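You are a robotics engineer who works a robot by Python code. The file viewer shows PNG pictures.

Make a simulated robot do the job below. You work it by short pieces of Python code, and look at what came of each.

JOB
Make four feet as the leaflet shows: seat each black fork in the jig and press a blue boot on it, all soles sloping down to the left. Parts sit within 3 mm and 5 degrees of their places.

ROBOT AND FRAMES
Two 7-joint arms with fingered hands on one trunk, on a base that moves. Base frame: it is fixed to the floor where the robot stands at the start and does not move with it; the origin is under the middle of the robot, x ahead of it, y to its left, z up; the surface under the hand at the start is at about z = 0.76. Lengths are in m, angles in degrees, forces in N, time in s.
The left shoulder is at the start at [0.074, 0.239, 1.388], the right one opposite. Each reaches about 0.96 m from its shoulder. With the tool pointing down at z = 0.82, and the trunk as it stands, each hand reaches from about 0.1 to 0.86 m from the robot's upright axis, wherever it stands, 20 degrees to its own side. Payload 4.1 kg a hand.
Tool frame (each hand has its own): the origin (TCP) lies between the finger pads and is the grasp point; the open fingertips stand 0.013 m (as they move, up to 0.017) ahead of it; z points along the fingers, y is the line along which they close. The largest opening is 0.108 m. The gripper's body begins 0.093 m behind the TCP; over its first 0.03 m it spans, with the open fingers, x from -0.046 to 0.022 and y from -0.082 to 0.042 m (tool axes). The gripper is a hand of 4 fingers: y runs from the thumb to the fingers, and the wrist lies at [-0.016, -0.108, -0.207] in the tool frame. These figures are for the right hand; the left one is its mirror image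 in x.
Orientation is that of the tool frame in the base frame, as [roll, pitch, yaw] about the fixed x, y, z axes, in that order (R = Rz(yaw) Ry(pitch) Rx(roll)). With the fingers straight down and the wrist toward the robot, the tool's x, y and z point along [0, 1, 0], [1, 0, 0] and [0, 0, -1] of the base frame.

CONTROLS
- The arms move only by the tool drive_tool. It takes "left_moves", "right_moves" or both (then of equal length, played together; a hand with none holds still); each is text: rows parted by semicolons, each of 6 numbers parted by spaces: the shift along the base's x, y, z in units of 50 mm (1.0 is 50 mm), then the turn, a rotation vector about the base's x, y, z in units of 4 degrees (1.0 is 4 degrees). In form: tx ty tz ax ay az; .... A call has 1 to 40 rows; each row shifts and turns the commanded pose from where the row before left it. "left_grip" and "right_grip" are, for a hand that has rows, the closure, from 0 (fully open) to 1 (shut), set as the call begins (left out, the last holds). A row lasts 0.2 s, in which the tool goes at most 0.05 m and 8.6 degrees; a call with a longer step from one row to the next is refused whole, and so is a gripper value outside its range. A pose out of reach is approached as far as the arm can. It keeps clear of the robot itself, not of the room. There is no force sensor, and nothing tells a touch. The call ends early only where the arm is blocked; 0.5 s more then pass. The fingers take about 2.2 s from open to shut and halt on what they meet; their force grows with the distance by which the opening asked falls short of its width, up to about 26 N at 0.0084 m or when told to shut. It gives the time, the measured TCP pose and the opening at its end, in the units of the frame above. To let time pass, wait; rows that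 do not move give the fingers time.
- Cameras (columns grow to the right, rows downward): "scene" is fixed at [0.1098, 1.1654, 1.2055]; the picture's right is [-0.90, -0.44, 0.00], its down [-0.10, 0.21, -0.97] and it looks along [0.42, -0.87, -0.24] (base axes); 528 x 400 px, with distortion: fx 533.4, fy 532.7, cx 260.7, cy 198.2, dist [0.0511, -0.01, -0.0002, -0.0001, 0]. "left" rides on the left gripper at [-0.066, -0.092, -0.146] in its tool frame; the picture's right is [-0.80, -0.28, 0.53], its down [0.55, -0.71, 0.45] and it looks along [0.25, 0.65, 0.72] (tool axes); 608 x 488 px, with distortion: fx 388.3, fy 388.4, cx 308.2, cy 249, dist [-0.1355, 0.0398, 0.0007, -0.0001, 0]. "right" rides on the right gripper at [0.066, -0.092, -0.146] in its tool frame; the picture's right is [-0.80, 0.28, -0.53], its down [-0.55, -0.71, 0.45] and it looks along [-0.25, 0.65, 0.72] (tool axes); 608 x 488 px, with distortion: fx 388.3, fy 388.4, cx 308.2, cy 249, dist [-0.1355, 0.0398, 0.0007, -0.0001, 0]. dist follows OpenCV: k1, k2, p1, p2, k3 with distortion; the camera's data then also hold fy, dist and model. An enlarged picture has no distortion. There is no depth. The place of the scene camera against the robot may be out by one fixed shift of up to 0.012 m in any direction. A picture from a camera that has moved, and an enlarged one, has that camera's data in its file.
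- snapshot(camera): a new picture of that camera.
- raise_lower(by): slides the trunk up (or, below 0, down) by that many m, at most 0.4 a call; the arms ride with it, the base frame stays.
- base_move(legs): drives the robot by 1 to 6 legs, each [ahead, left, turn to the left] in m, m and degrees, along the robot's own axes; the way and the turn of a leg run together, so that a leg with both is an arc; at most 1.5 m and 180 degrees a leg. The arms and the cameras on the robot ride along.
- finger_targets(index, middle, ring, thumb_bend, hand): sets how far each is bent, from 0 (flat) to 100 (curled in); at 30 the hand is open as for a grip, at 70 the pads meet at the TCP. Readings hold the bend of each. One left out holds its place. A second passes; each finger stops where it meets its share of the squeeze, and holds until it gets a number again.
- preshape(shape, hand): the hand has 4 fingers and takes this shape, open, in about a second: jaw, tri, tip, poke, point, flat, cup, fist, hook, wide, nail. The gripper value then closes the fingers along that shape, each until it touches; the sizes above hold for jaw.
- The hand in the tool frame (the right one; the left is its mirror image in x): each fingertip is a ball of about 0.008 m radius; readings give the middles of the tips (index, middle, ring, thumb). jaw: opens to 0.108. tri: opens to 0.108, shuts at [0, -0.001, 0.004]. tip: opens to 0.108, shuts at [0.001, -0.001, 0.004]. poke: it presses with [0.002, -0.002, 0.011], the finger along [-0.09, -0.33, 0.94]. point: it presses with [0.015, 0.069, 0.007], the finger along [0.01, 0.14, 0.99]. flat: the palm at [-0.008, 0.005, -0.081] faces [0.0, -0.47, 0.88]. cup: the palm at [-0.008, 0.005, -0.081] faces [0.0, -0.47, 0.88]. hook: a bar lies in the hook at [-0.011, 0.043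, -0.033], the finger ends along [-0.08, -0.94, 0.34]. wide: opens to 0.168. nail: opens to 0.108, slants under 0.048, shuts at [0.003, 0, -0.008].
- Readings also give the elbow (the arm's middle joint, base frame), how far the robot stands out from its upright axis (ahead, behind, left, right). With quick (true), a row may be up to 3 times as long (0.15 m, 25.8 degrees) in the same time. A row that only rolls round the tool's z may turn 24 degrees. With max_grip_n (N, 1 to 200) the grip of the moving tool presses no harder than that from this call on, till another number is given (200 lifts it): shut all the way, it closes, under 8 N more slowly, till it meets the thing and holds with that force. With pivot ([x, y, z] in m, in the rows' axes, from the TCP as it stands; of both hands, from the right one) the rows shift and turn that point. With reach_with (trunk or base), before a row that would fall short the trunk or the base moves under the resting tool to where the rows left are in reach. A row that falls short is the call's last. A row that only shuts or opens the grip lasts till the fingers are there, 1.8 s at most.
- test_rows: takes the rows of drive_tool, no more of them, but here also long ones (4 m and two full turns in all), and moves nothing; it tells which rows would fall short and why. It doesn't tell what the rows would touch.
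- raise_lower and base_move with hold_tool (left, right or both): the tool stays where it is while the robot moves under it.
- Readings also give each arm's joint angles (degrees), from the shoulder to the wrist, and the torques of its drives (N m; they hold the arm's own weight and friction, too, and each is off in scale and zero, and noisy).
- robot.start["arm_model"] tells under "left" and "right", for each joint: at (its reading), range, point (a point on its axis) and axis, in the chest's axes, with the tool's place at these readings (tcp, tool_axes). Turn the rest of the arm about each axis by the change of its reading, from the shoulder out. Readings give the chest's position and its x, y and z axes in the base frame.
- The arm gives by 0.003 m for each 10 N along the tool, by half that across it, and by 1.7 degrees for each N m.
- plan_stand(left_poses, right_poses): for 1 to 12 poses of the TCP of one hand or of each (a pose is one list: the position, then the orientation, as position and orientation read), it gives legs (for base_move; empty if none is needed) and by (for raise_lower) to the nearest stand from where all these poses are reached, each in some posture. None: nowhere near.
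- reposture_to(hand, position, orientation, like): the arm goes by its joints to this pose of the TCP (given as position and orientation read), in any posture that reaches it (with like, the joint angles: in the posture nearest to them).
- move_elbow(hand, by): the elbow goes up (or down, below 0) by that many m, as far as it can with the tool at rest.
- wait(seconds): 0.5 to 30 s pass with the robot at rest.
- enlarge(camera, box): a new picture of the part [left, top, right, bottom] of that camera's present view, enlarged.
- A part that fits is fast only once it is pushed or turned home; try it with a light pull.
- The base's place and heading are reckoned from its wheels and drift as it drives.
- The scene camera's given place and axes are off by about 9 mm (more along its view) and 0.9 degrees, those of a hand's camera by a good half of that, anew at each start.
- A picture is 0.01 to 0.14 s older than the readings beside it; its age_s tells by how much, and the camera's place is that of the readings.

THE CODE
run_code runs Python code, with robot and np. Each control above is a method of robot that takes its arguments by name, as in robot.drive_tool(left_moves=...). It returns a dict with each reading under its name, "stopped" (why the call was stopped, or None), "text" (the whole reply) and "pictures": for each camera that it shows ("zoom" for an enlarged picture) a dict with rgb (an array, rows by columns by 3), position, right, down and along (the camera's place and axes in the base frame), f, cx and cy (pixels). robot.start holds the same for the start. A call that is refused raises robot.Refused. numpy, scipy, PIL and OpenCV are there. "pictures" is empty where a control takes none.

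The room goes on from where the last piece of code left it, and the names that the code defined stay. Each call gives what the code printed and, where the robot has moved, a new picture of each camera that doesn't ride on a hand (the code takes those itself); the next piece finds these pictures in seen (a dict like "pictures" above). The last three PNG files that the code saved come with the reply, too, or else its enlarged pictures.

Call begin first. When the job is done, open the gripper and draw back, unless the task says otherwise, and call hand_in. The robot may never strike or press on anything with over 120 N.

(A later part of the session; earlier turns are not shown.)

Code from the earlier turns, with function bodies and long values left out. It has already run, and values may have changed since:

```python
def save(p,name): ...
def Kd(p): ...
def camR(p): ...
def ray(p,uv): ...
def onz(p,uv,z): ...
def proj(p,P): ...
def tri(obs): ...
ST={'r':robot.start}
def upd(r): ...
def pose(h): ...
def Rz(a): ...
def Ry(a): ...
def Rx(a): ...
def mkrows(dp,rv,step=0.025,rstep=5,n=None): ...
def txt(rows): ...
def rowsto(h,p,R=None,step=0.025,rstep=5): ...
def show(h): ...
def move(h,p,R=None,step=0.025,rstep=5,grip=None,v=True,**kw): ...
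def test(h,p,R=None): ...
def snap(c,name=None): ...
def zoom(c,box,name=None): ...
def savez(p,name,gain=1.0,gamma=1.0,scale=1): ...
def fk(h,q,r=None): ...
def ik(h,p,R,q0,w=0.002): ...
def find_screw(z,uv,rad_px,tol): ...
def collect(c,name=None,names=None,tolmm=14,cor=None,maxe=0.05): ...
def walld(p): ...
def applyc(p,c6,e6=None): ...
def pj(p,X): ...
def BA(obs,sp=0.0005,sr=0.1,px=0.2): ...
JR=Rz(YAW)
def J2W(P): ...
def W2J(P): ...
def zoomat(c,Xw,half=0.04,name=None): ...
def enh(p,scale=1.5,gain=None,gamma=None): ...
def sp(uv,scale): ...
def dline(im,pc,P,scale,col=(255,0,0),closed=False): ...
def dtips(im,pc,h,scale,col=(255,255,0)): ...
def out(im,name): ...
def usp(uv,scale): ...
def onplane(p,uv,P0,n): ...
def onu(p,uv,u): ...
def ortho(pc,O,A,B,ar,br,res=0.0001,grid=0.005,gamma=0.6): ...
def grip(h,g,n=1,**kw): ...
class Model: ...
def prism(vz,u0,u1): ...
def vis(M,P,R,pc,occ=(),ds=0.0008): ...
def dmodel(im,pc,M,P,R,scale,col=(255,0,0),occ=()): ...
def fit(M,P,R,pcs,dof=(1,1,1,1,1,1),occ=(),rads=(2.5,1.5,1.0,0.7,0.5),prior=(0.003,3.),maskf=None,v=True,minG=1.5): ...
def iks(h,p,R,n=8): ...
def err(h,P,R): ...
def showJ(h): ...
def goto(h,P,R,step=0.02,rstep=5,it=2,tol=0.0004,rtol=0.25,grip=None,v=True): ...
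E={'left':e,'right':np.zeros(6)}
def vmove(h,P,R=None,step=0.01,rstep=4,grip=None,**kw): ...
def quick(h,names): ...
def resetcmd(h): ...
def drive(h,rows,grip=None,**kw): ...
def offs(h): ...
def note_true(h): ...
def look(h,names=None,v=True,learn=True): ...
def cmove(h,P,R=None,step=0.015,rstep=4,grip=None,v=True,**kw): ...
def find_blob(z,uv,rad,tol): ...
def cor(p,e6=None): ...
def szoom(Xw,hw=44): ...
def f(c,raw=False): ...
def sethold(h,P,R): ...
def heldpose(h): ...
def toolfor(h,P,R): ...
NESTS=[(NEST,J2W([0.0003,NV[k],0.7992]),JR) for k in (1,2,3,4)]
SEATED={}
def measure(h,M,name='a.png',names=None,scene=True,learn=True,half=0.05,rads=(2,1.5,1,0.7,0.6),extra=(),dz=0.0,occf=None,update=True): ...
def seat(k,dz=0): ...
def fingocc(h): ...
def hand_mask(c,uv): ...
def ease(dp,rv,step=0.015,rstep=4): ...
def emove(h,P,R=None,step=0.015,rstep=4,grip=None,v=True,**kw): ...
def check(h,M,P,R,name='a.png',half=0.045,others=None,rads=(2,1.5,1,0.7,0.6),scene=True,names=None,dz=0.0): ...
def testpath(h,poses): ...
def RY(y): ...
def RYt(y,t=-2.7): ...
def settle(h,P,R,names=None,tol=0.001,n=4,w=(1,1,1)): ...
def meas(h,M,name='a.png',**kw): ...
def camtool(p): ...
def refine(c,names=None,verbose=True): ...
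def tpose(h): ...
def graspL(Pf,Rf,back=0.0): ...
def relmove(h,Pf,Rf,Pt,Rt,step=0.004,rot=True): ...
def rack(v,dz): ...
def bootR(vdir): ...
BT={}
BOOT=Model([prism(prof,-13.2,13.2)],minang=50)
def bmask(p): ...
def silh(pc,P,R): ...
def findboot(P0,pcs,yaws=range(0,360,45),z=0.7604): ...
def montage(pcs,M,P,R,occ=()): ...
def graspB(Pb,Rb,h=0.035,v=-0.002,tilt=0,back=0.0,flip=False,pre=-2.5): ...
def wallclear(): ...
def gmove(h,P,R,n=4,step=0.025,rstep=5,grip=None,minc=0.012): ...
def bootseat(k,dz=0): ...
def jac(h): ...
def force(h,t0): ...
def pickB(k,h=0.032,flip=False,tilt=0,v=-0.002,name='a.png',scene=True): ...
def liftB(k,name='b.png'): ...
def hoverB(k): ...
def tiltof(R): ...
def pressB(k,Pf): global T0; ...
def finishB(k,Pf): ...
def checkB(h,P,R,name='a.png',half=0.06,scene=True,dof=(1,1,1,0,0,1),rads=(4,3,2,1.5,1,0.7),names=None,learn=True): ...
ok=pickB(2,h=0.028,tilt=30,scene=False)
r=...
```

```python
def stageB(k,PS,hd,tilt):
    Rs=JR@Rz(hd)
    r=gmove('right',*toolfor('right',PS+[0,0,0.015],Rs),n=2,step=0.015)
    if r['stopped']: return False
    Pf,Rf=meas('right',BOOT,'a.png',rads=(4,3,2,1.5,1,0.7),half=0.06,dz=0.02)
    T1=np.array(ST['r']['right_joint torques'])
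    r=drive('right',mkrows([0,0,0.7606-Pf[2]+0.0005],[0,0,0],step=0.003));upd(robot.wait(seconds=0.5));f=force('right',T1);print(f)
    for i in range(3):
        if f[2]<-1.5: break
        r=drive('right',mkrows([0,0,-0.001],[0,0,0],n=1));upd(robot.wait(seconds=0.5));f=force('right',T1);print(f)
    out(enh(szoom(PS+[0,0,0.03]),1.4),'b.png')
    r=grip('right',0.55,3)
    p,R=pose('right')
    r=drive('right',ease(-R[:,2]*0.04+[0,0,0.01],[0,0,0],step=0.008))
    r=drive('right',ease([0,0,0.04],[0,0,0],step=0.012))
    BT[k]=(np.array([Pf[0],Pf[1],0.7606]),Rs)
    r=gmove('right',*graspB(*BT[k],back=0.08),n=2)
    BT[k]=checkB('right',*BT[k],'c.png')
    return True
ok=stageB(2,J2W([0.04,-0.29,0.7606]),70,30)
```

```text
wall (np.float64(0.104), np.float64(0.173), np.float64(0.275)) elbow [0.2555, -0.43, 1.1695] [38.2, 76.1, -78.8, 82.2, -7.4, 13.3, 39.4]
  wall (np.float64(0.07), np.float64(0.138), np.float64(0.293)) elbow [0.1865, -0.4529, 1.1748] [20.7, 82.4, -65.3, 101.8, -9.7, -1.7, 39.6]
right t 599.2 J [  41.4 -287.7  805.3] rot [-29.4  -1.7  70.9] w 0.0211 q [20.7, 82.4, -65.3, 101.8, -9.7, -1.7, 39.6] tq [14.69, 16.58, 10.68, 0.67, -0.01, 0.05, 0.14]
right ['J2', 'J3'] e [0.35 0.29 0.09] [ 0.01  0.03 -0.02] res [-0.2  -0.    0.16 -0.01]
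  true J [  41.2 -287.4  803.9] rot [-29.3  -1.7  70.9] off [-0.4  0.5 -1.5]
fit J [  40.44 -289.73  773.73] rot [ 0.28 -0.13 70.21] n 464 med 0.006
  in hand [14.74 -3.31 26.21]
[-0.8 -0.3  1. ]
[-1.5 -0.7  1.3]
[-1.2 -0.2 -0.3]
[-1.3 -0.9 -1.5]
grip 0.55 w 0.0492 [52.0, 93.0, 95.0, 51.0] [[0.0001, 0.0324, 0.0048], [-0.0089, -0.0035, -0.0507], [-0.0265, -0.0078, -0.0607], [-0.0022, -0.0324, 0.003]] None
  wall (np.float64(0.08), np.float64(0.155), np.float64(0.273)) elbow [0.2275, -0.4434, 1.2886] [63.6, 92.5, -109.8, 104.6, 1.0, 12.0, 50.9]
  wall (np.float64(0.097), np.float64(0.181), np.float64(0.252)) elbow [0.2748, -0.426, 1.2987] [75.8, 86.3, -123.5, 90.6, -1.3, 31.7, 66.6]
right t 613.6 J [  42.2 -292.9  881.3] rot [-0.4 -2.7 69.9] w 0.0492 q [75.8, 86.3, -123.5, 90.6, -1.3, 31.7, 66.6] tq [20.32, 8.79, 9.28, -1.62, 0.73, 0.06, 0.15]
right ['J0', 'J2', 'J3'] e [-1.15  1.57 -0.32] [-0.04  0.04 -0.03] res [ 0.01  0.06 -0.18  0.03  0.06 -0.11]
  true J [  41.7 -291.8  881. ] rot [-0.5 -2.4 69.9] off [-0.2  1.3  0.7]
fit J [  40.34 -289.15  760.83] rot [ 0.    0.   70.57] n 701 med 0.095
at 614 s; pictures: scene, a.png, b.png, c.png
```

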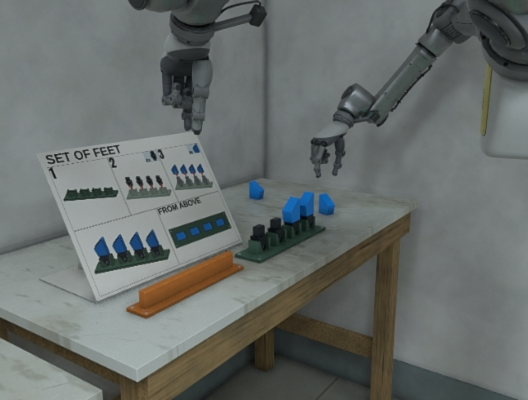

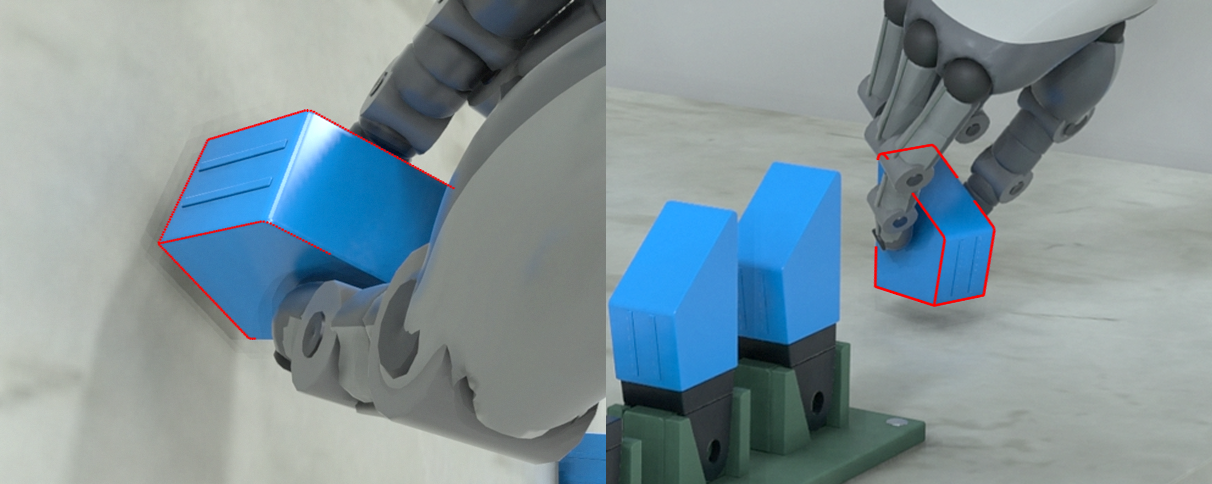

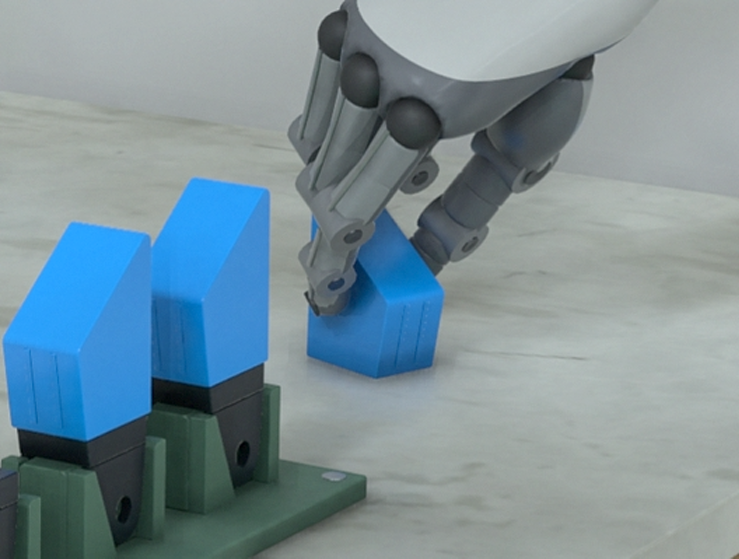

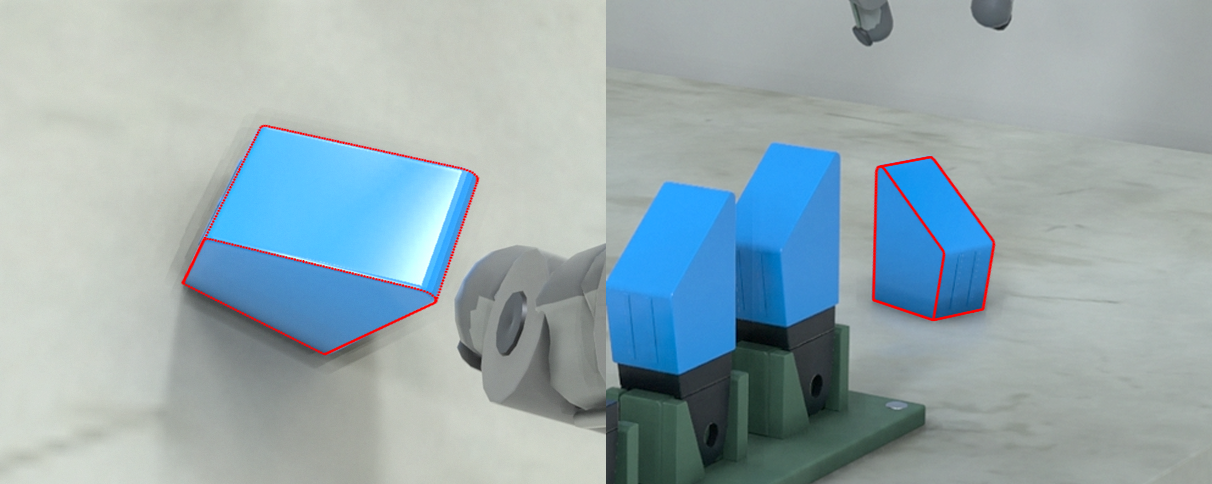

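```python
r=upd(robot.raise_lower(by=0.14,hold_tool='right'));print(r['stopped'],r['chest position'],r['left_position'],r['right_elbow'],wallclear());showJ('right')
resetcmd('left');resetcmd('right')
r=testpath('right',[graspB(*BT[2])])
ok=pickB(2,h=0.032);print(ok)
if ok: Pf,Rf=liftB(2)
```

```text
None [0.035, 0.1559, 1.3728] [0.5862, 0.4106, 1.2316] [0.3085, -0.4097, 1.3394] (np.float64(0.119), np.float64(0.203), np.float64(0.252))
right t 616.7 J [  42.6 -292.4  880.2] rot [-0.2 -2.7 69.9] w 0.0492 q [56.5, 73.5, -114.9, 78.9, 13.3, 29.3, 48.9] tq [22.03, 13.46, 8.36, -1.4, 0.39, 0.2, 0.14]
1 every row is in reach
right fingertips at the last pose, as now bent (base frame): [[0.6, -0.264, 0.797], [0.589, -0.301, 0.851], [0.602, -0.314, 0.86], [0.571, -0.32, 0.796]]
right ['J0', 'J2', 'J3'] e [-0.51  1.59 -0.5 ] [-0.1   0.03 -0.03] res [ 0.    0.08 -0.17  0.    0.07 -0.08]
  true J [  41.8 -291.8  880.1] rot [-0.3 -2.5 69.9] off [-0.7  0.7 -0.1]
fit J [  40.32 -289.18  760.8 ] rot [ 0.    0.   70.41] n 701 med 0.131
right t 619.1 J [  41.6 -289.4  822.4] rot [ 0.2 -2.7 70. ] w 0.0492 q [50.0, 66.6, -112.1, 69.6, 16.4, 31.4, 45.1] tq [21.51, 13.5, 7.77, -2.15, 0.52, 0.37, 0.09]
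right ['J2', 'J3'] e [ 0.61 -0.13 -0.18] [-0.01  0.01 -0.03] res [-0.07  0.04  0.08 -0.02]
  true J [  42.5 -289.9  820.6] rot [ 0.2 -2.7 70. ] off [-0.4  0.8 -0.6]
fit J [  40.37 -289.17  760.81] rot [ 0.    0.   70.54] n 635 med 0.102
right t 620.9 J [  43.3 -290.2  797.7] rot [ 0.1 -2.5 70.6] w 0.0492 q [47.9, 63.5, -111.6, 65.2, 17.2, 32.7, 43.8] tq [21.8, 14.69, 7.78, -1.84, 0.43, 0.31, 0.1]
  err [-1.1 -0.6  1.9] 0.12
  err [-0.9 -0.1  1.1] 0.18
(np.float64(0.14), np.float64(0.232), np.float64(0.255))
True
grip 1.0 w 0.0237 [63.0, 96.0, 98.0, 60.0] [[0.0014, 0.017, 0.0039], [-0.0088, -0.0044, -0.0554], [-0.0261, -0.0071, -0.0648], [-0.001, -0.0213, 0.0031]] None
grip 1.0 w 0.0237 [63.0, 100.0, 100.0, 60.0] [[0.0014, 0.017, 0.0039], [-0.0092, -0.0033, -0.0631], [-0.0271, -0.0039, -0.0715], [-0.001, -0.0213, 0.0031]] None
  in hand [ 1.25 -1.94 36.76]
right t 626.8 J [  41.6 -291.1  806.9] rot [ 0.  -2.5 70.7] w 0.0239 q [48.6, 64.8, -111.6, 67.2, 16.5, 31.9, 44.3] tq [21.84, 14.13, 7.37, -2.16, 0.56, 0.41, 0.16]
right ['J2', 'J3'] e [-0.53  0.41 -0.34] [-0.01  0.02  0.01] res [-0.32  0.02  0.12 -0.03]
  true J [  40.9 -288.9  807. ] rot [-0.1 -2.4 70.6] off [-1.5  0.8  0.5]
fit J [  39.33 -290.23  771.63] rot [-0.45 -0.17 71.23] n 506 med 0.069
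  in hand [ 1.13 -3.28 35.27]
at 629 s; pictures: scene, a.png, b.png
```

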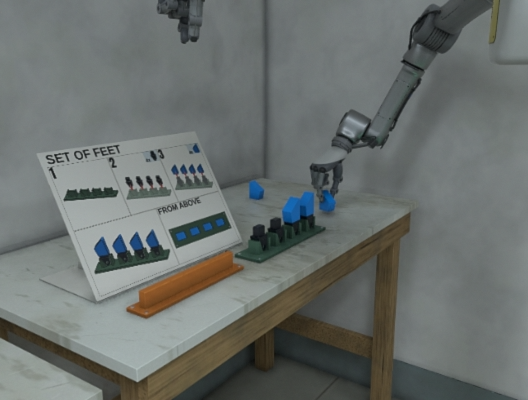

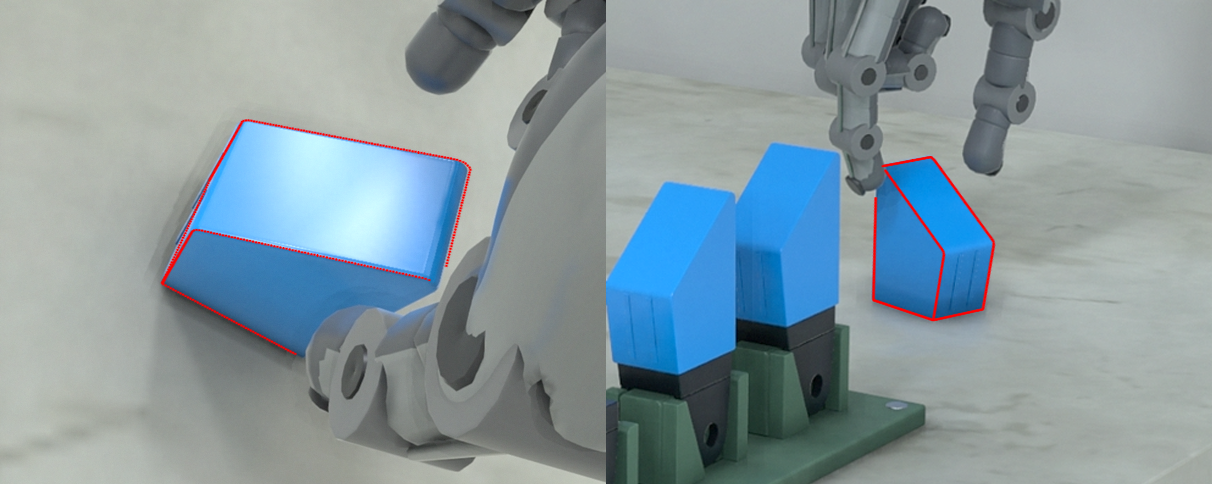

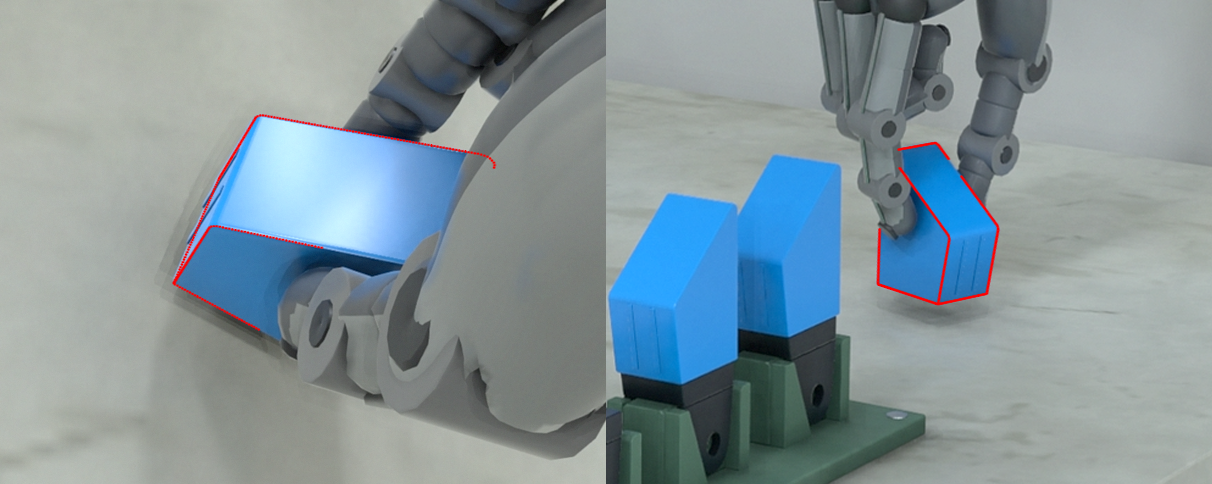

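```python
r=emove('right',*toolfor('right',J2W([0.03,-0.27,0.885]),JR@Rz(55)),step=0.015)
r=gmove('right',*toolfor('right',J2W([0.01,-0.17,0.885]),JR@Rz(5)),n=2,step=0.015)
if not r['stopped'] and r['right_width']>0.015:
    r=emove('right',*toolfor('right',bootseat(2,0.077),JR),step=0.018)
    Pf,Rf=hoverB(2)
```

```text
right t 631.7 J [  32.7 -268.7  920.7] rot [ 0.8 -2.3 54.4] w 0.0245 q [55.5, 80.9, -107.8, 95.9, 16.4, 10.3, 56.4] tq [19.93, 13.22, 9.43, -0.34, -0.07, 0.33, 0.1]
  wall (np.float64(0.086), np.float64(0.16), np.float64(0.366)) elbow [0.2337, -0.439, 1.3025] [33.0, 78.0, -77.7, 109.9, 11.7, -23.7, 71.6]
  wall (np.float64(0.116), np.float64(0.185), np.float64(0.46)) elbow [0.2467, -0.4167, 1.2419] [28.4, 68.3, -70.6, 117.6, 7.1, -56.1, 90.6]
right t 636.4 J [  12.4 -172.8  919.1] rot [ 0.5 -2.1  4.5] w 0.0246 q [28.4, 68.3, -70.6, 117.6, 7.1, -56.1, 90.6] tq [16.74, 12.96, 10.7, 2.62, -1.46, -0.13, 0.14]
right t 640.8 J [  3.   33.  921.3] rot [ 0.4 -2.  -0.7] w 0.0243 q [38.2, 39.0, -73.9, 112.4, 7.2, -84.4, 94.5] tq [22.06, 5.83, 10.24, 3.75, -1.8, -0.2, 0.13]
right t 642.1 J [  2.9  31.1 885.8] rot [ 0.4 -2.  -0.7] w 0.0244 q [36.7, 37.9, -75.7, 107.5, 4.7, -80.1, 95.8] tq [21.16, 4.97, 9.9, 3.64, -1.86, -0.13, 0.14]
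right ['J0', 'J1'] e [-0.43 -0.76  0.08] [-0.02  0.    0.02] res [ 0.    0.09  0.02 -0.08]
  true J [  2.9  30.5 885.1] rot [ 0.4 -2.  -0.5] off [-0.9 -1.6 -0.2]
fit J [  0.2   32.68 850.64] rot [-0.05  0.44  0.07] n 490 med 0.039
  in hand [ 1.92 -3.96 34.31]
right t 644.1 J [  2.9  33.4 870.4] rot [ 0.6 -2.3 -0.6] w 0.0245 q [35.8, 36.9, -76.1, 105.1, 3.0, -78.3, 96.3] tq [21.78, 5.55, 9.91, 3.8, -1.77, -0.21, 0.13]
right ['J0', 'J1'] e [ 0.61 -0.05 -0.27] [-0.01 -0.    0.  ] res [ 0.07 -0.05 -0.1   0.05]
  true J [  2.9  32.7 871.2] rot [ 0.7 -2.3 -0.5] off [-0.7 -1.5  0.5]
fit J [  0.85  34.67 835.61] rot [-0.48  0.09 -0.18] n 499 med 0.01
  in hand [ 1.57 -3.49 35.49]
at 645 s; pictures: scene, a.png, b.png
```

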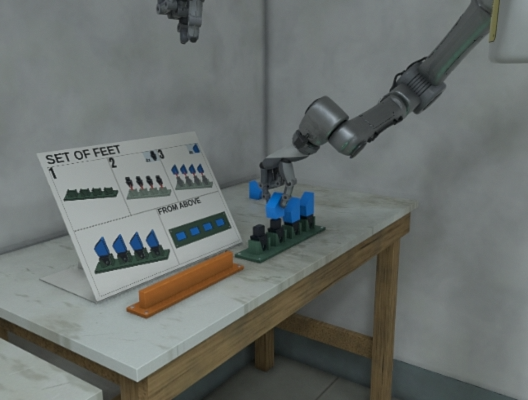

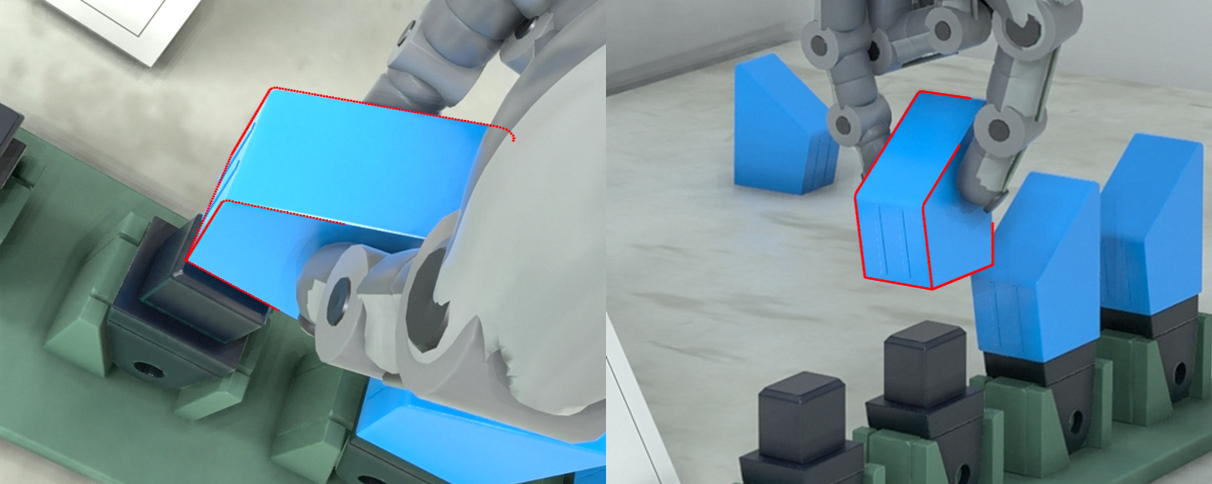

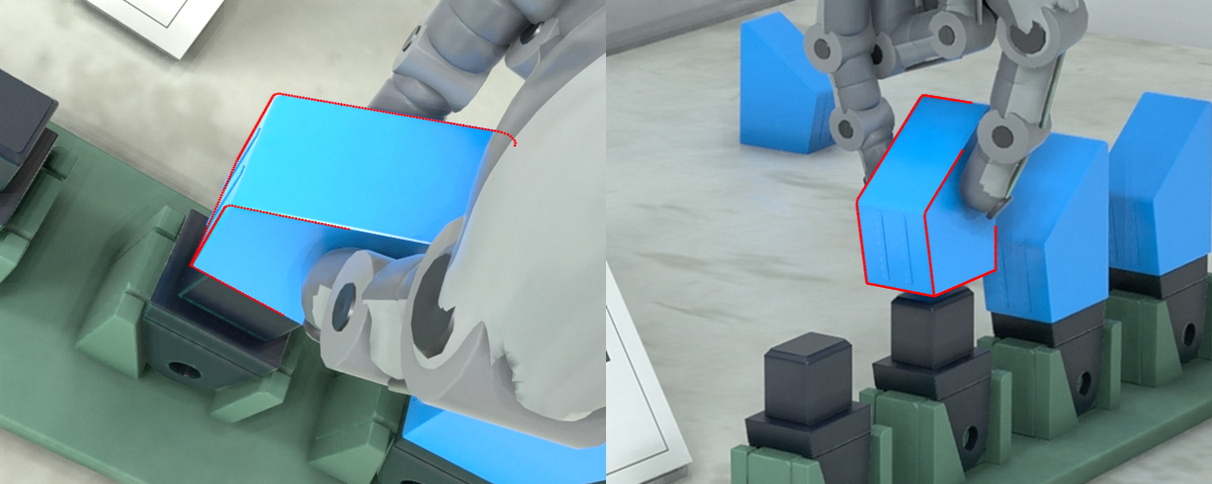

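```python
res=pressB(2,Pf)
```

```text
right ['J0', 'J1', 'K2'] e [ 1.12  0.2  -0.02] [ 0.   -0.02 -0.03] res [ 0.01  0.05 -0.14 -0.08  0.09 -0.  ]
  true J [  1.6  33.7 858.8] rot [ 0.6 -2.3 -0.6] off [-0.7 -1.5  0.5]
fit J [ -0.74  35.61 823.68] rot [-0.8   0.14 -0.26] n 501 med 0.008
  in hand [ 1.54 -3.75 35.01]
grip 1.0 w 0.021 [63.0, 100.0, 100.0, 60.0] [[0.0015, 0.0175, 0.0037], [-0.0089, -0.0034, -0.0636], [-0.0271, -0.0039, -0.0715], [-0.0012, -0.0199, 0.0032]] None
right ['J0', 'J1', 'K2'] e [ 0.21 -1.36 -0.06] [-0.   -0.01 -0.05] res [ 0.01  0.07 -0.1  -0.    0.11 -0.07]
  true J [  1.3  32.5 844.1] rot [ 0.7 -2.4 -0.5] off [-0.7 -1.4  0.5]
fit J [ -0.46  34.12 809.01] rot [-1.07 -0.47 -1.52] n 495 med 0.021
  in hand [ 1.18 -3.21 34.98]
F [ 0.3 -1.1 -3.8]
right ['J0', 'J1'] e [-0.03 -0.44 -0.28] [-0.02  0.    0.04] res [ 0.09  0.03 -0.1  -0.02]
  true J [  2.2  32.9 843.3] rot [ 0.8 -2.4 -0.5] off [-0.7 -1.4  0.6]
fit J [  0.38  34.32 808.77] rot [-1.29 -0.27 -1.57] n 495 med 0.015
  in hand [ 0.93 -3.24 34.48]
F [ -0.9  -0.2 -12.7]
right ['J0', 'J1'] e [-0.28  0.13 -0.32] [-0.01  0.01  0.04] res [ 0.06  0.02 -0.09 -0.01]
  true J [  1.2  32.4 848.5] rot [ 0.6 -2.4 -0.6] off [-0.7 -1.4  0.5]
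fit J [ -0.21  34.36 813.01] rot [-1.8  -0.27  0.25] n 495 med 0.018
  in hand [ 1.52 -2.96 35.38]
F [-0.1  0.1 -0.4]
at 655 s; pictures: scene, a.png, b.png, c.png
```

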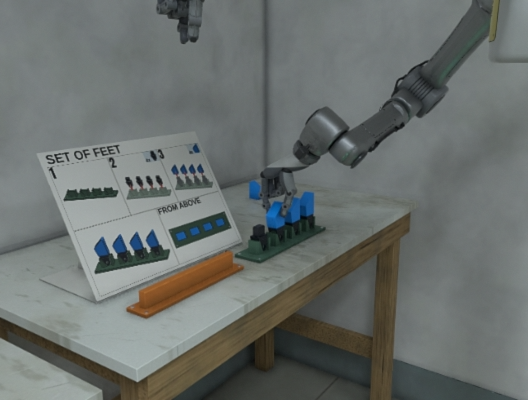

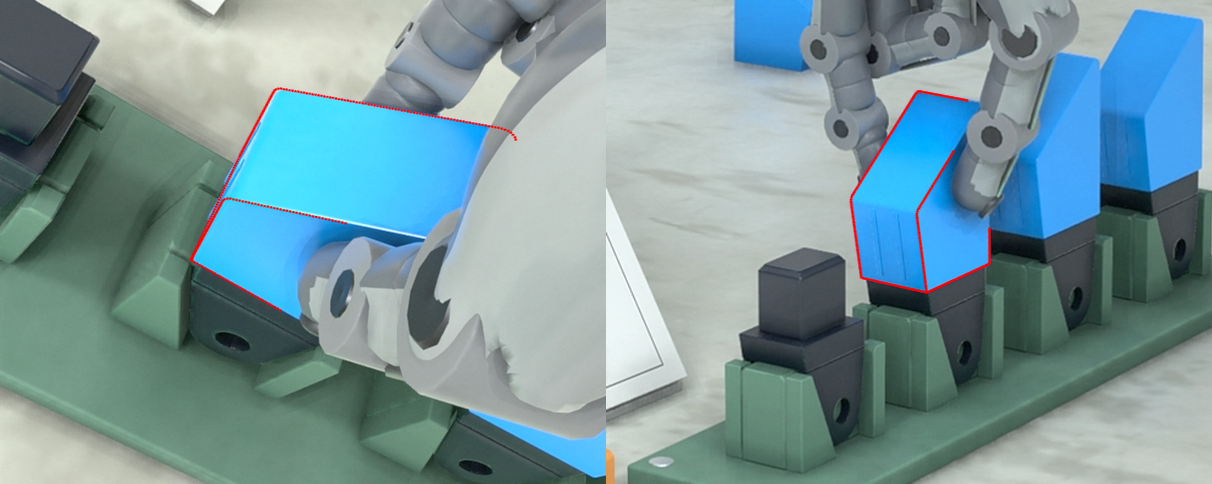

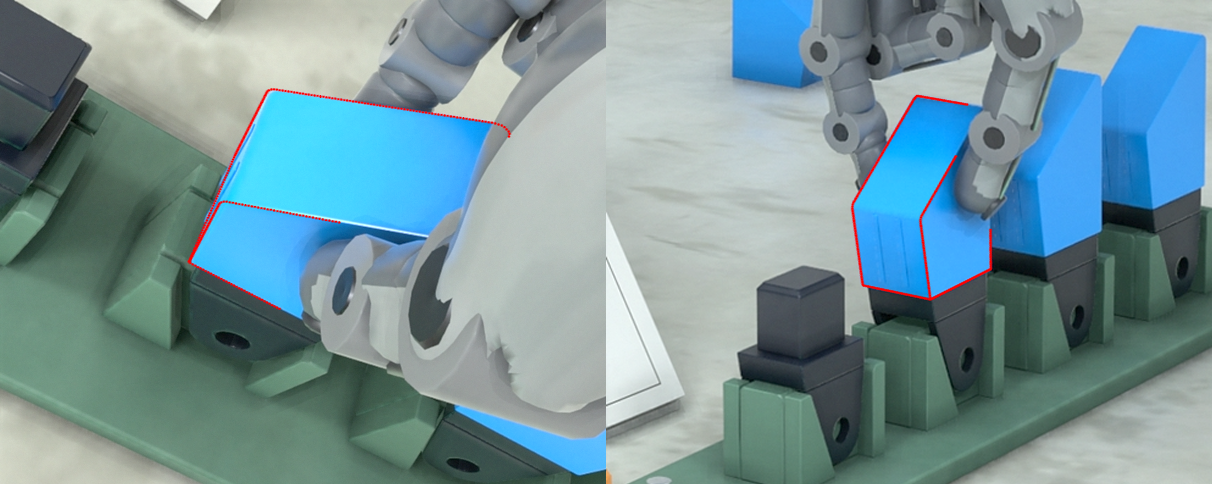

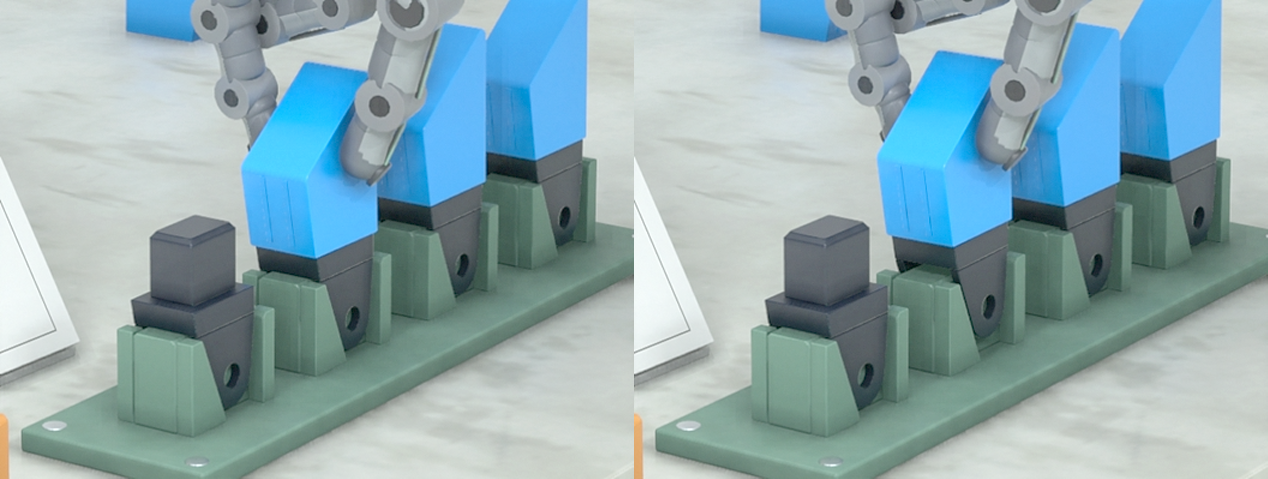

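```python
finishB(2,res[0])
r=emove('right',J2W([0.02,-0.20,0.93]),RY(30),step=0.03,rstep=6)
P3,R3=graspB(*BT[3],tilt=50,h=0.027)
r=gmove('right',J2W([0.13,-0.30,0.89]),R3,n=3,step=0.025,rstep=6)
if not r['stopped']:
    r=upd(robot.raise_lower(by=1.075-ST['r']['chest position'][2],hold_tool='right'));print(r['stopped'],r['chest position'],r['left_position'],r['left_elbow'],r['right_elbow'],wallclear());showJ('right')
    resetcmd('left');resetcmd('right')
    r=testpath('right',[graspB(*BT[3],tilt=50,h=0.027,back=0.08),(P3,R3),(P3+[0,0,0.02],R3)])
```

```text
[-1.2 -0.1 -8.5]
grip 0.55 w 0.0492 [52.0, 93.0, 95.0, 50.0] [[-0.0006, 0.0316, 0.0042], [-0.0097, -0.0039, -0.0511], [-0.0273, -0.0083, -0.0601], [-0.0039, -0.0321, 0.0031]] None
right t 663.6 J [-30.2  -8.9 907.5] rot [-0.1 -0.3 10. ] w 0.0492 q [35.4, 48.1, -76.9, 118.5, 6.2, -74.6, 89.0] tq [19.79, 7.24, 10.22, 3.58, -1.62, -0.09, 0.11]
right ['J0', 'J1', 'J3', 'K2'] e [0.24 0.92 0.19] [ 0.03 -0.02 -0.03] res [-0.08  0.02 -0.03 -0.04  0.   -0.01  0.11 -0.01]
  true J [-30.2  -9.6 907.5] rot [-0.3 -0.2 10. ] off [-0.9 -0.7 -0. ]
fit J [  0.08  34.13 808.85] rot [-0.49 -0.05  0.44] n 700 med 0.007
right t 666.9 J [  20.7 -199.1  929. ] rot [-0.1  0.2 29.8] w 0.0488 q [34.8, 76.5, -77.1, 113.3, 18.6, -30.0, 65.9] tq [16.72, 13.3, 10.98, 1.67, -1.07, 0.06, 0.15]
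  wall (np.float64(0.089), np.float64(0.164), np.float64(0.352)) elbow [0.223, -0.4338, 1.2796] [27.9, 75.5, -71.6, 102.6, -1.5, -14.8, 55.6]
  wall (np.float64(0.094), np.float64(0.167), np.float64(0.298)) elbow [0.1921, -0.4249, 1.2237] [15.5, 68.4, -53.3, 86.9, -17.5, 5.9, 37.7]
  wall (np.float64(0.107), np.float64(0.197), np.float64(0.239)) elbow [0.202, -0.3959, 1.1735] [13.9, 59.2, -42.8, 66.8, -22.1, 30.4, 10.1]
right t 671.7 J [ 128.7 -299.9  887.3] rot [-49.8  -1.7  93.3] w 0.0488 q [13.9, 59.2, -42.8, 66.8, -22.1, 30.4, 10.1] tq [16.05, 17.3, 10.26, 1.69, 0.65, 0.08, 0.18]
None [0.0334, 0.1577, 1.0776] [0.5856, 0.4111, 0.9354] [0.2806, 0.6752, 1.3044] [0.1745, -0.4613, 1.0936] (np.float64(0.059), np.float64(0.128), np.float64(0.238))
right t 676.8 J [ 129.5 -301.6  887.4] rot [-49.7  -1.7  93. ] w 0.0488 q [23.5, 92.3, -42.8, 94.3, -23.2, 27.6, 40.9] tq [16.56, 17.96, 12.76, -0.89, 1.06, -0.29, 0.15]
3 every row is in reach
right fingertips at the last pose, as now bent (base frame): [[0.854, -0.336, 0.808], [0.814, -0.369, 0.85], [0.817, -0.374, 0.869], [0.847, -0.401, 0.809]]
at 677 s; pictures: scene, a.png
```

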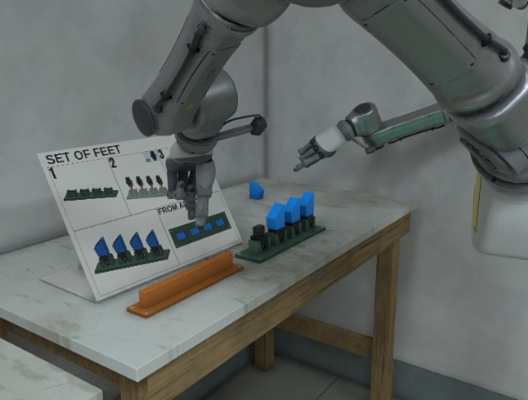

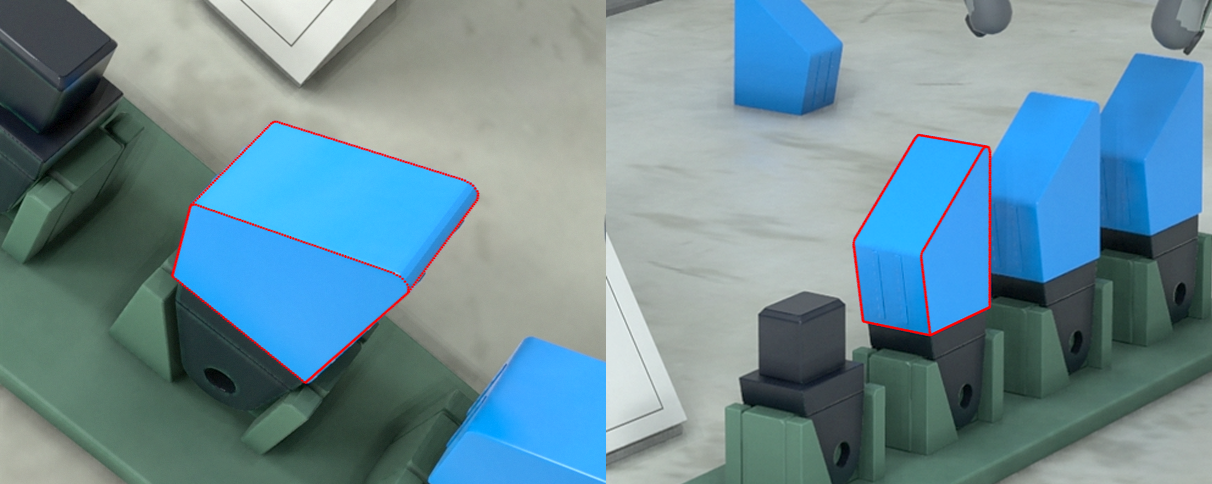

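```python
r=gmove('right',*graspB(*BT[3],tilt=50,h=0.027,back=0.07),n=3,step=0.02)
if not r['stopped']:
    ok=pickB(3,h=0.027,tilt=50,scene=False);print(ok)
    out(enh(szoom(BT[3][0]+[0,0,0.04],60),1.4),'c.png')
```

```text
wall (np.float64(0.069), np.float64(0.147), np.float64(0.232)) elbow [0.2171, -0.4498, 1.0586] [31.5, 85.4, -48.0, 83.1, -26.7, 32.6, 41.4]
  wall (np.float64(0.084), np.float64(0.168), np.float64(0.225)) elbow [0.2557, -0.4352, 1.0351] [37.2, 78.6, -50.8, 71.7, -28.0, 37.4, 39.1]
  wall (np.float64(0.138), np.float64(0.198), np.float64(0.218)) elbow [0.2957, -0.4126, 1.012] [43.3, 71.2, -53.9, 57.5, -28.3, 43.5, 36.1]
right t 680.5 J [ 260.2 -321.1  836.2] rot [-50.4  -1.7  93.4] w 0.0488 q [43.3, 71.2, -53.9, 57.5, -28.3, 43.5, 36.1] tq [24.29, 16.53, 11.74, -0.23, 1.42, -0.34, 0.14]
no screws
  true J [ 259.9 -320.9  835.9] rot [-50.4  -1.5  93.2] off [-0.6  1.9  1.2]
fit J [ 313.71 -317.68  761.4 ] rot [ 0.   0.  91.5] n 303 med 0.084
right t 682.6 J [ 294.5 -318.4  805.3] rot [-49.8  -1.7  93.6] w 0.0488 q [47.9, 62.7, -56.4, 42.3, -27.4, 49.5, 31.3] tq [26.93, 16.16, 10.27, -0.18, 1.44, -0.22, 0.18]
no screws
  true J [ 293.5 -319.3  805.9] rot [-49.9  -1.8  93.7] off [-0.9  1.4  0.7]
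fit J [ 313.12 -318.27  761.34] rot [ 0.    0.   91.41] n 271 med 0.007
right t 685.1 J [ 313.8 -316.6  790.1] rot [-50.1  -1.5  93.3] w 0.0488 q [50.6, 57.7, -57.8, 32.8, -26.6, 52.3, 28.1] tq [28.47, 15.81, 8.99, -0.03, 1.5, -0.19, 0.16]
no screws
  err [-0.  -0.3 -0.5] 0.09
(np.float64(0.148), np.float64(0.272), np.float64(0.224))
True
at 686 s; pictures: scene, a.png, c.png
```

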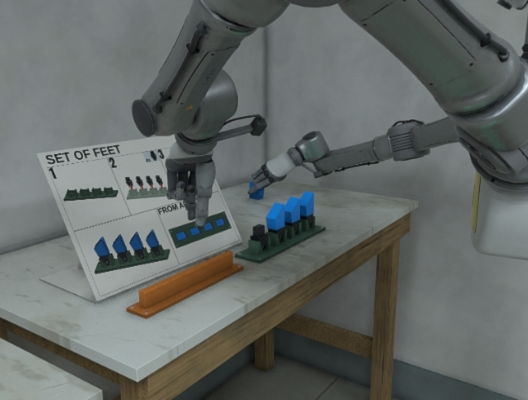

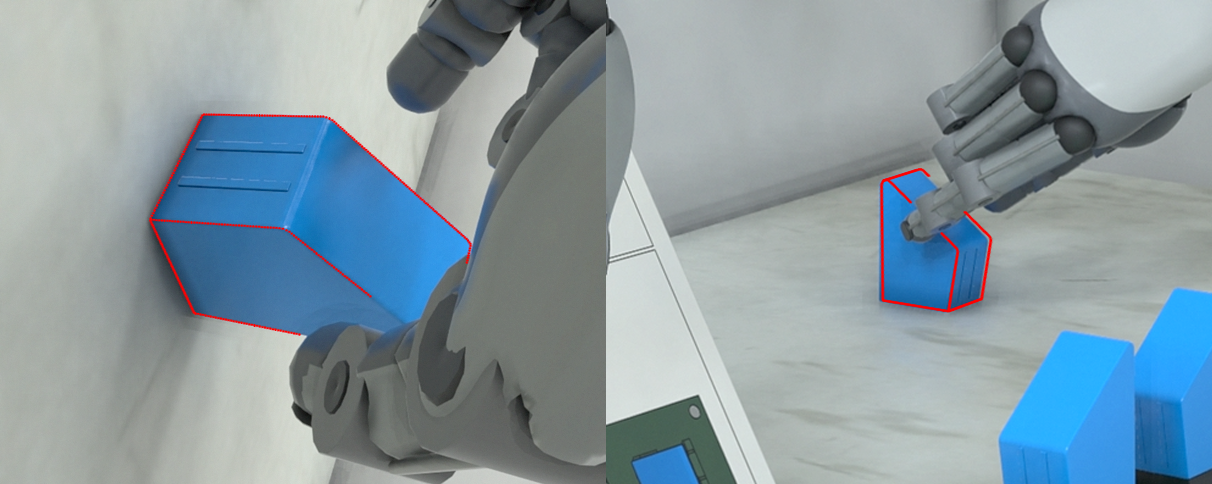

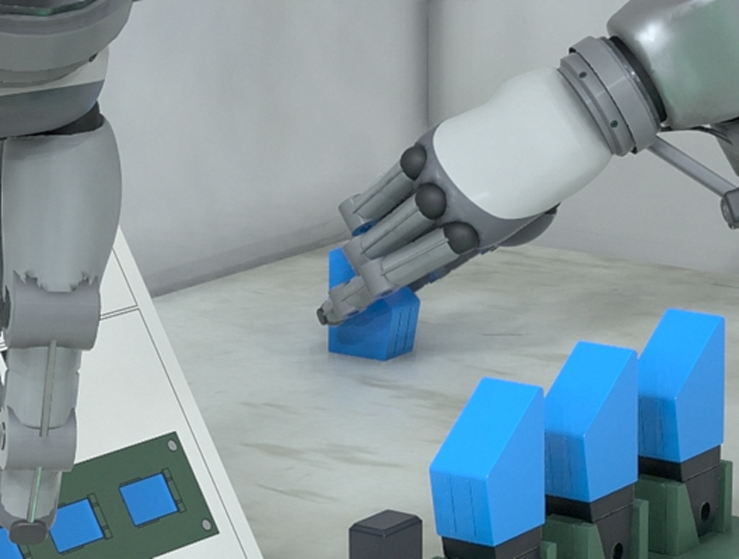

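```python
r=grip('right',1.0,1,max_grip_n=12); r=grip('right',1.0,2)
sethold('right',*BT[3])
r=drive('right',ease([0,0,0.012],[0,0,0],step=0.004)); showJ('right');upd(robot.wait(seconds=1.5))
Pf,Rf=meas('right',BOOT,'a.png',rads=(3,2,1.5,1,0.7),half=0.06,dz=0.02,scene=False)
if r['right_width']>0.015 and Pf[2]>0.768:
    r=gmove('right',*toolfor('right',J2W([0.14,-0.31,0.795]),JR@Rz(85)),n=2,step=0.015)
    if not r['stopped']:
        r=upd(robot.raise_lower(by=0.17,hold_tool='right'));print(r['stopped'],r['chest position'],r['left_position'],r['right_elbow'],wallclear());showJ('right')
        resetcmd('left');resetcmd('right')
        Pf,Rf=meas('right',BOOT,'b.png',rads=(4,3,2,1.5,1,0.7),half=0.06,dz=0.02)
```

```text
grip 1.0 w 0.0219 [63.0, 97.0, 99.0, 60.0] [[0.0011, 0.0159, 0.0029], [-0.0089, -0.0044, -0.0568], [-0.0267, -0.0067, -0.0665], [-0.0006, -0.0208, 0.002]] None
grip 1.0 w 0.0219 [63.0, 100.0, 100.0, 60.0] [[-0.0002, 0.0165, 0.0044], [-0.0096, -0.0026, -0.0638], [-0.0269, -0.0046, -0.071], [-0.0006, -0.0208, 0.002]] None
  in hand [21.55 -1.39 19.2 ]
right t 689.9 J [ 312.5 -317.4  802.3] rot [-50.1  -1.5  93.3] w 0.0219 q [51.1, 58.8, -57.9, 34.4, -27.1, 52.1, 29.6] tq [29.47, 15.23, 9.34, -0.14, 1.6, -0.21, 0.14]
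no screws
  true J [ 313.  -317.2  802.5] rot [-50.1  -1.5  93.3] off [-0.7  1.4  0.4]
fit J [ 313.9  -318.97  773.14] rot [-0.37  0.06 91.78] n 209 med 0.006
  in hand [22.04 -2.59 19.4 ]
  wall (np.float64(0.089), np.float64(0.173), np.float64(0.235)) elbow [0.2601, -0.4313, 1.0124] [36.0, 75.1, -51.3, 69.9, -29.5, 33.0, 39.7]
  wall (np.float64(0.062), np.float64(0.135), np.float64(0.247)) elbow [0.1854, -0.4558, 1.0518] [20.6, 86.3, -43.4, 92.3, -27.1, 19.6, 42.3]
right t 696.1 J [ 140.8 -309.9  824.7] rot [-49.5  -1.4  86.6] w 0.0219 q [20.6, 86.3, -43.4, 92.3, -27.1, 19.6, 42.3] tq [16.92, 18.15, 12.77, -0.29, 1.05, -0.31, 0.13]
None [0.0336, 0.1564, 1.2473] [0.5869, 0.4108, 1.1039] [0.1919, -0.4191, 1.0844] (np.float64(0.094), np.float64(0.172), np.float64(0.247))
right t 699.4 J [ 140.9 -308.7  825.3] rot [-49.4  -1.7  86.7] w 0.0219 q [13.3, 65.7, -40.1, 76.6, -27.7, 21.6, 24.3] tq [16.7, 17.96, 11.35, 1.79, 0.71, -0.14, 0.18]
no screws
  true J [ 140.5 -309.1  824.2] rot [-49.5  -1.6  86.7] off [-0.5 -0.3 -1.1]
fit J [ 140.75 -311.14  794.8 ] rot [ 0.02  0.1  85.34] n 432 med 0.006
  in hand [22.05 -2.84 19.37]
at 700 s; pictures: scene, a.png, b.png
```

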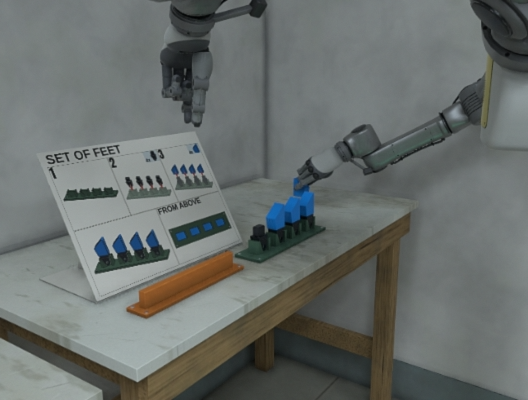

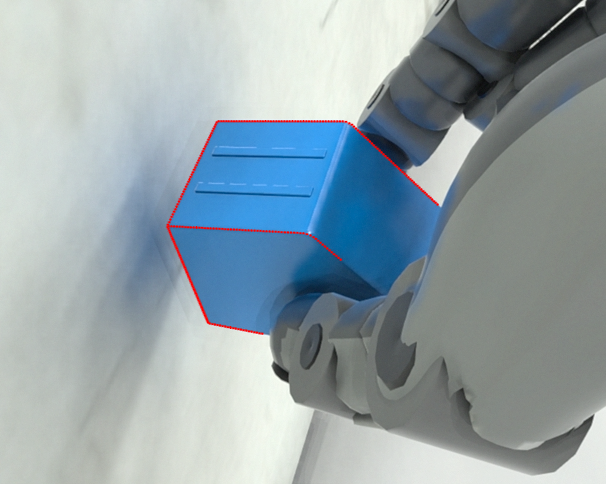

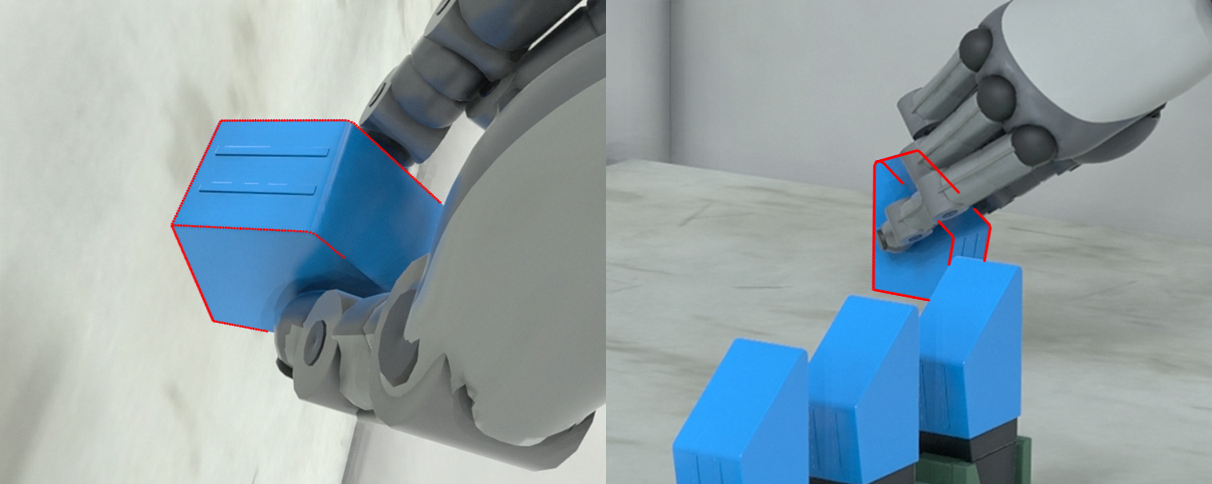

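```python
ok=stageB(3,J2W([0.05,-0.30,0.7606]),80,50);print(ok)
```

```text
wall (np.float64(0.085), np.float64(0.158), np.float64(0.26)) elbow [0.1493, -0.4257, 1.082] [4.7, 66.3, -35.9, 85.8, -28.5, 14.2, 23.8]
  wall (np.float64(0.076), np.float64(0.152), np.float64(0.274)) elbow [0.1082, -0.424, 1.0729] [-3.8, 65.7, -31.7, 93.9, -30.0, 7.3, 23.1]
right t 703.6 J [  50.2 -296.8  805.9] rot [-49.7  -1.7  81.1] w 0.0223 q [-3.8, 65.7, -31.7, 93.9, -30.0, 7.3, 23.1] tq [10.31, 15.72, 11.02, 2.4, 0.29, 0.0, 0.15]
right ['J2'] e [-0.33  0.39  0.1 ] [0.01 0.   0.02] res [ 0.01 -0.02]
  true J [  50.  -297.9  806. ] rot [-49.7  -1.8  81.1] off [-0.4 -0.2 -0.3]
fit J [  50.85 -299.52  776.47] rot [-0.39 -0.47 79.74] n 503 med 0.009
  in hand [21.77 -2.41 19.87]
[-0.8 -0.1  0.3]
[-1.  -0.1 -0.1]
[-1.6 -0.9 -2.4]
grip 0.55 w 0.0493 [52.0, 93.0, 95.0, 52.0] [[0.0001, 0.032, 0.0033], [-0.009, -0.0036, -0.0506], [-0.0276, -0.0073, -0.0601], [-0.0028, -0.0315, 0.0028]] None
  wall (np.float64(0.068), np.float64(0.132), np.float64(0.259)) elbow [0.1882, -0.4594, 1.2384] [28.3, 89.6, -69.0, 98.1, -21.2, 17.6, 52.9]
  wall (np.float64(0.079), np.float64(0.171), np.float64(0.24)) elbow [0.262, -0.4337, 1.2378] [50.4, 81.9, -86.4, 75.4, -26.6, 49.7, 76.8]
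right t 717.9 J [  54.2 -301.7  878.6] rot [-0.1 -2.5 80.2] w 0.0493 q [50.4, 81.9, -86.4, 75.4, -26.6, 49.7, 76.8] tq [21.22, 14.82, 10.52, -1.2, 1.29, -0.05, 0.15]
right ['J0', 'J2', 'J3', 'K1'] e [-0.    0.57 -0.14] [-0.07  0.02 -0.05] res [-0.05  0.1  -0.09  0.02  0.09 -0.11  0.03 -0.01]
  true J [  52.4 -302.3  877.9] rot [-0.2 -2.4 80.2] off [-0.3 -0.1 -1.7]
fit J [  50.3  -300.38  760.82] rot [ 0.   0.  80.7] n 703 med 0.104
True
at 718 s; pictures: scene, a.png, b.png, c.png
```

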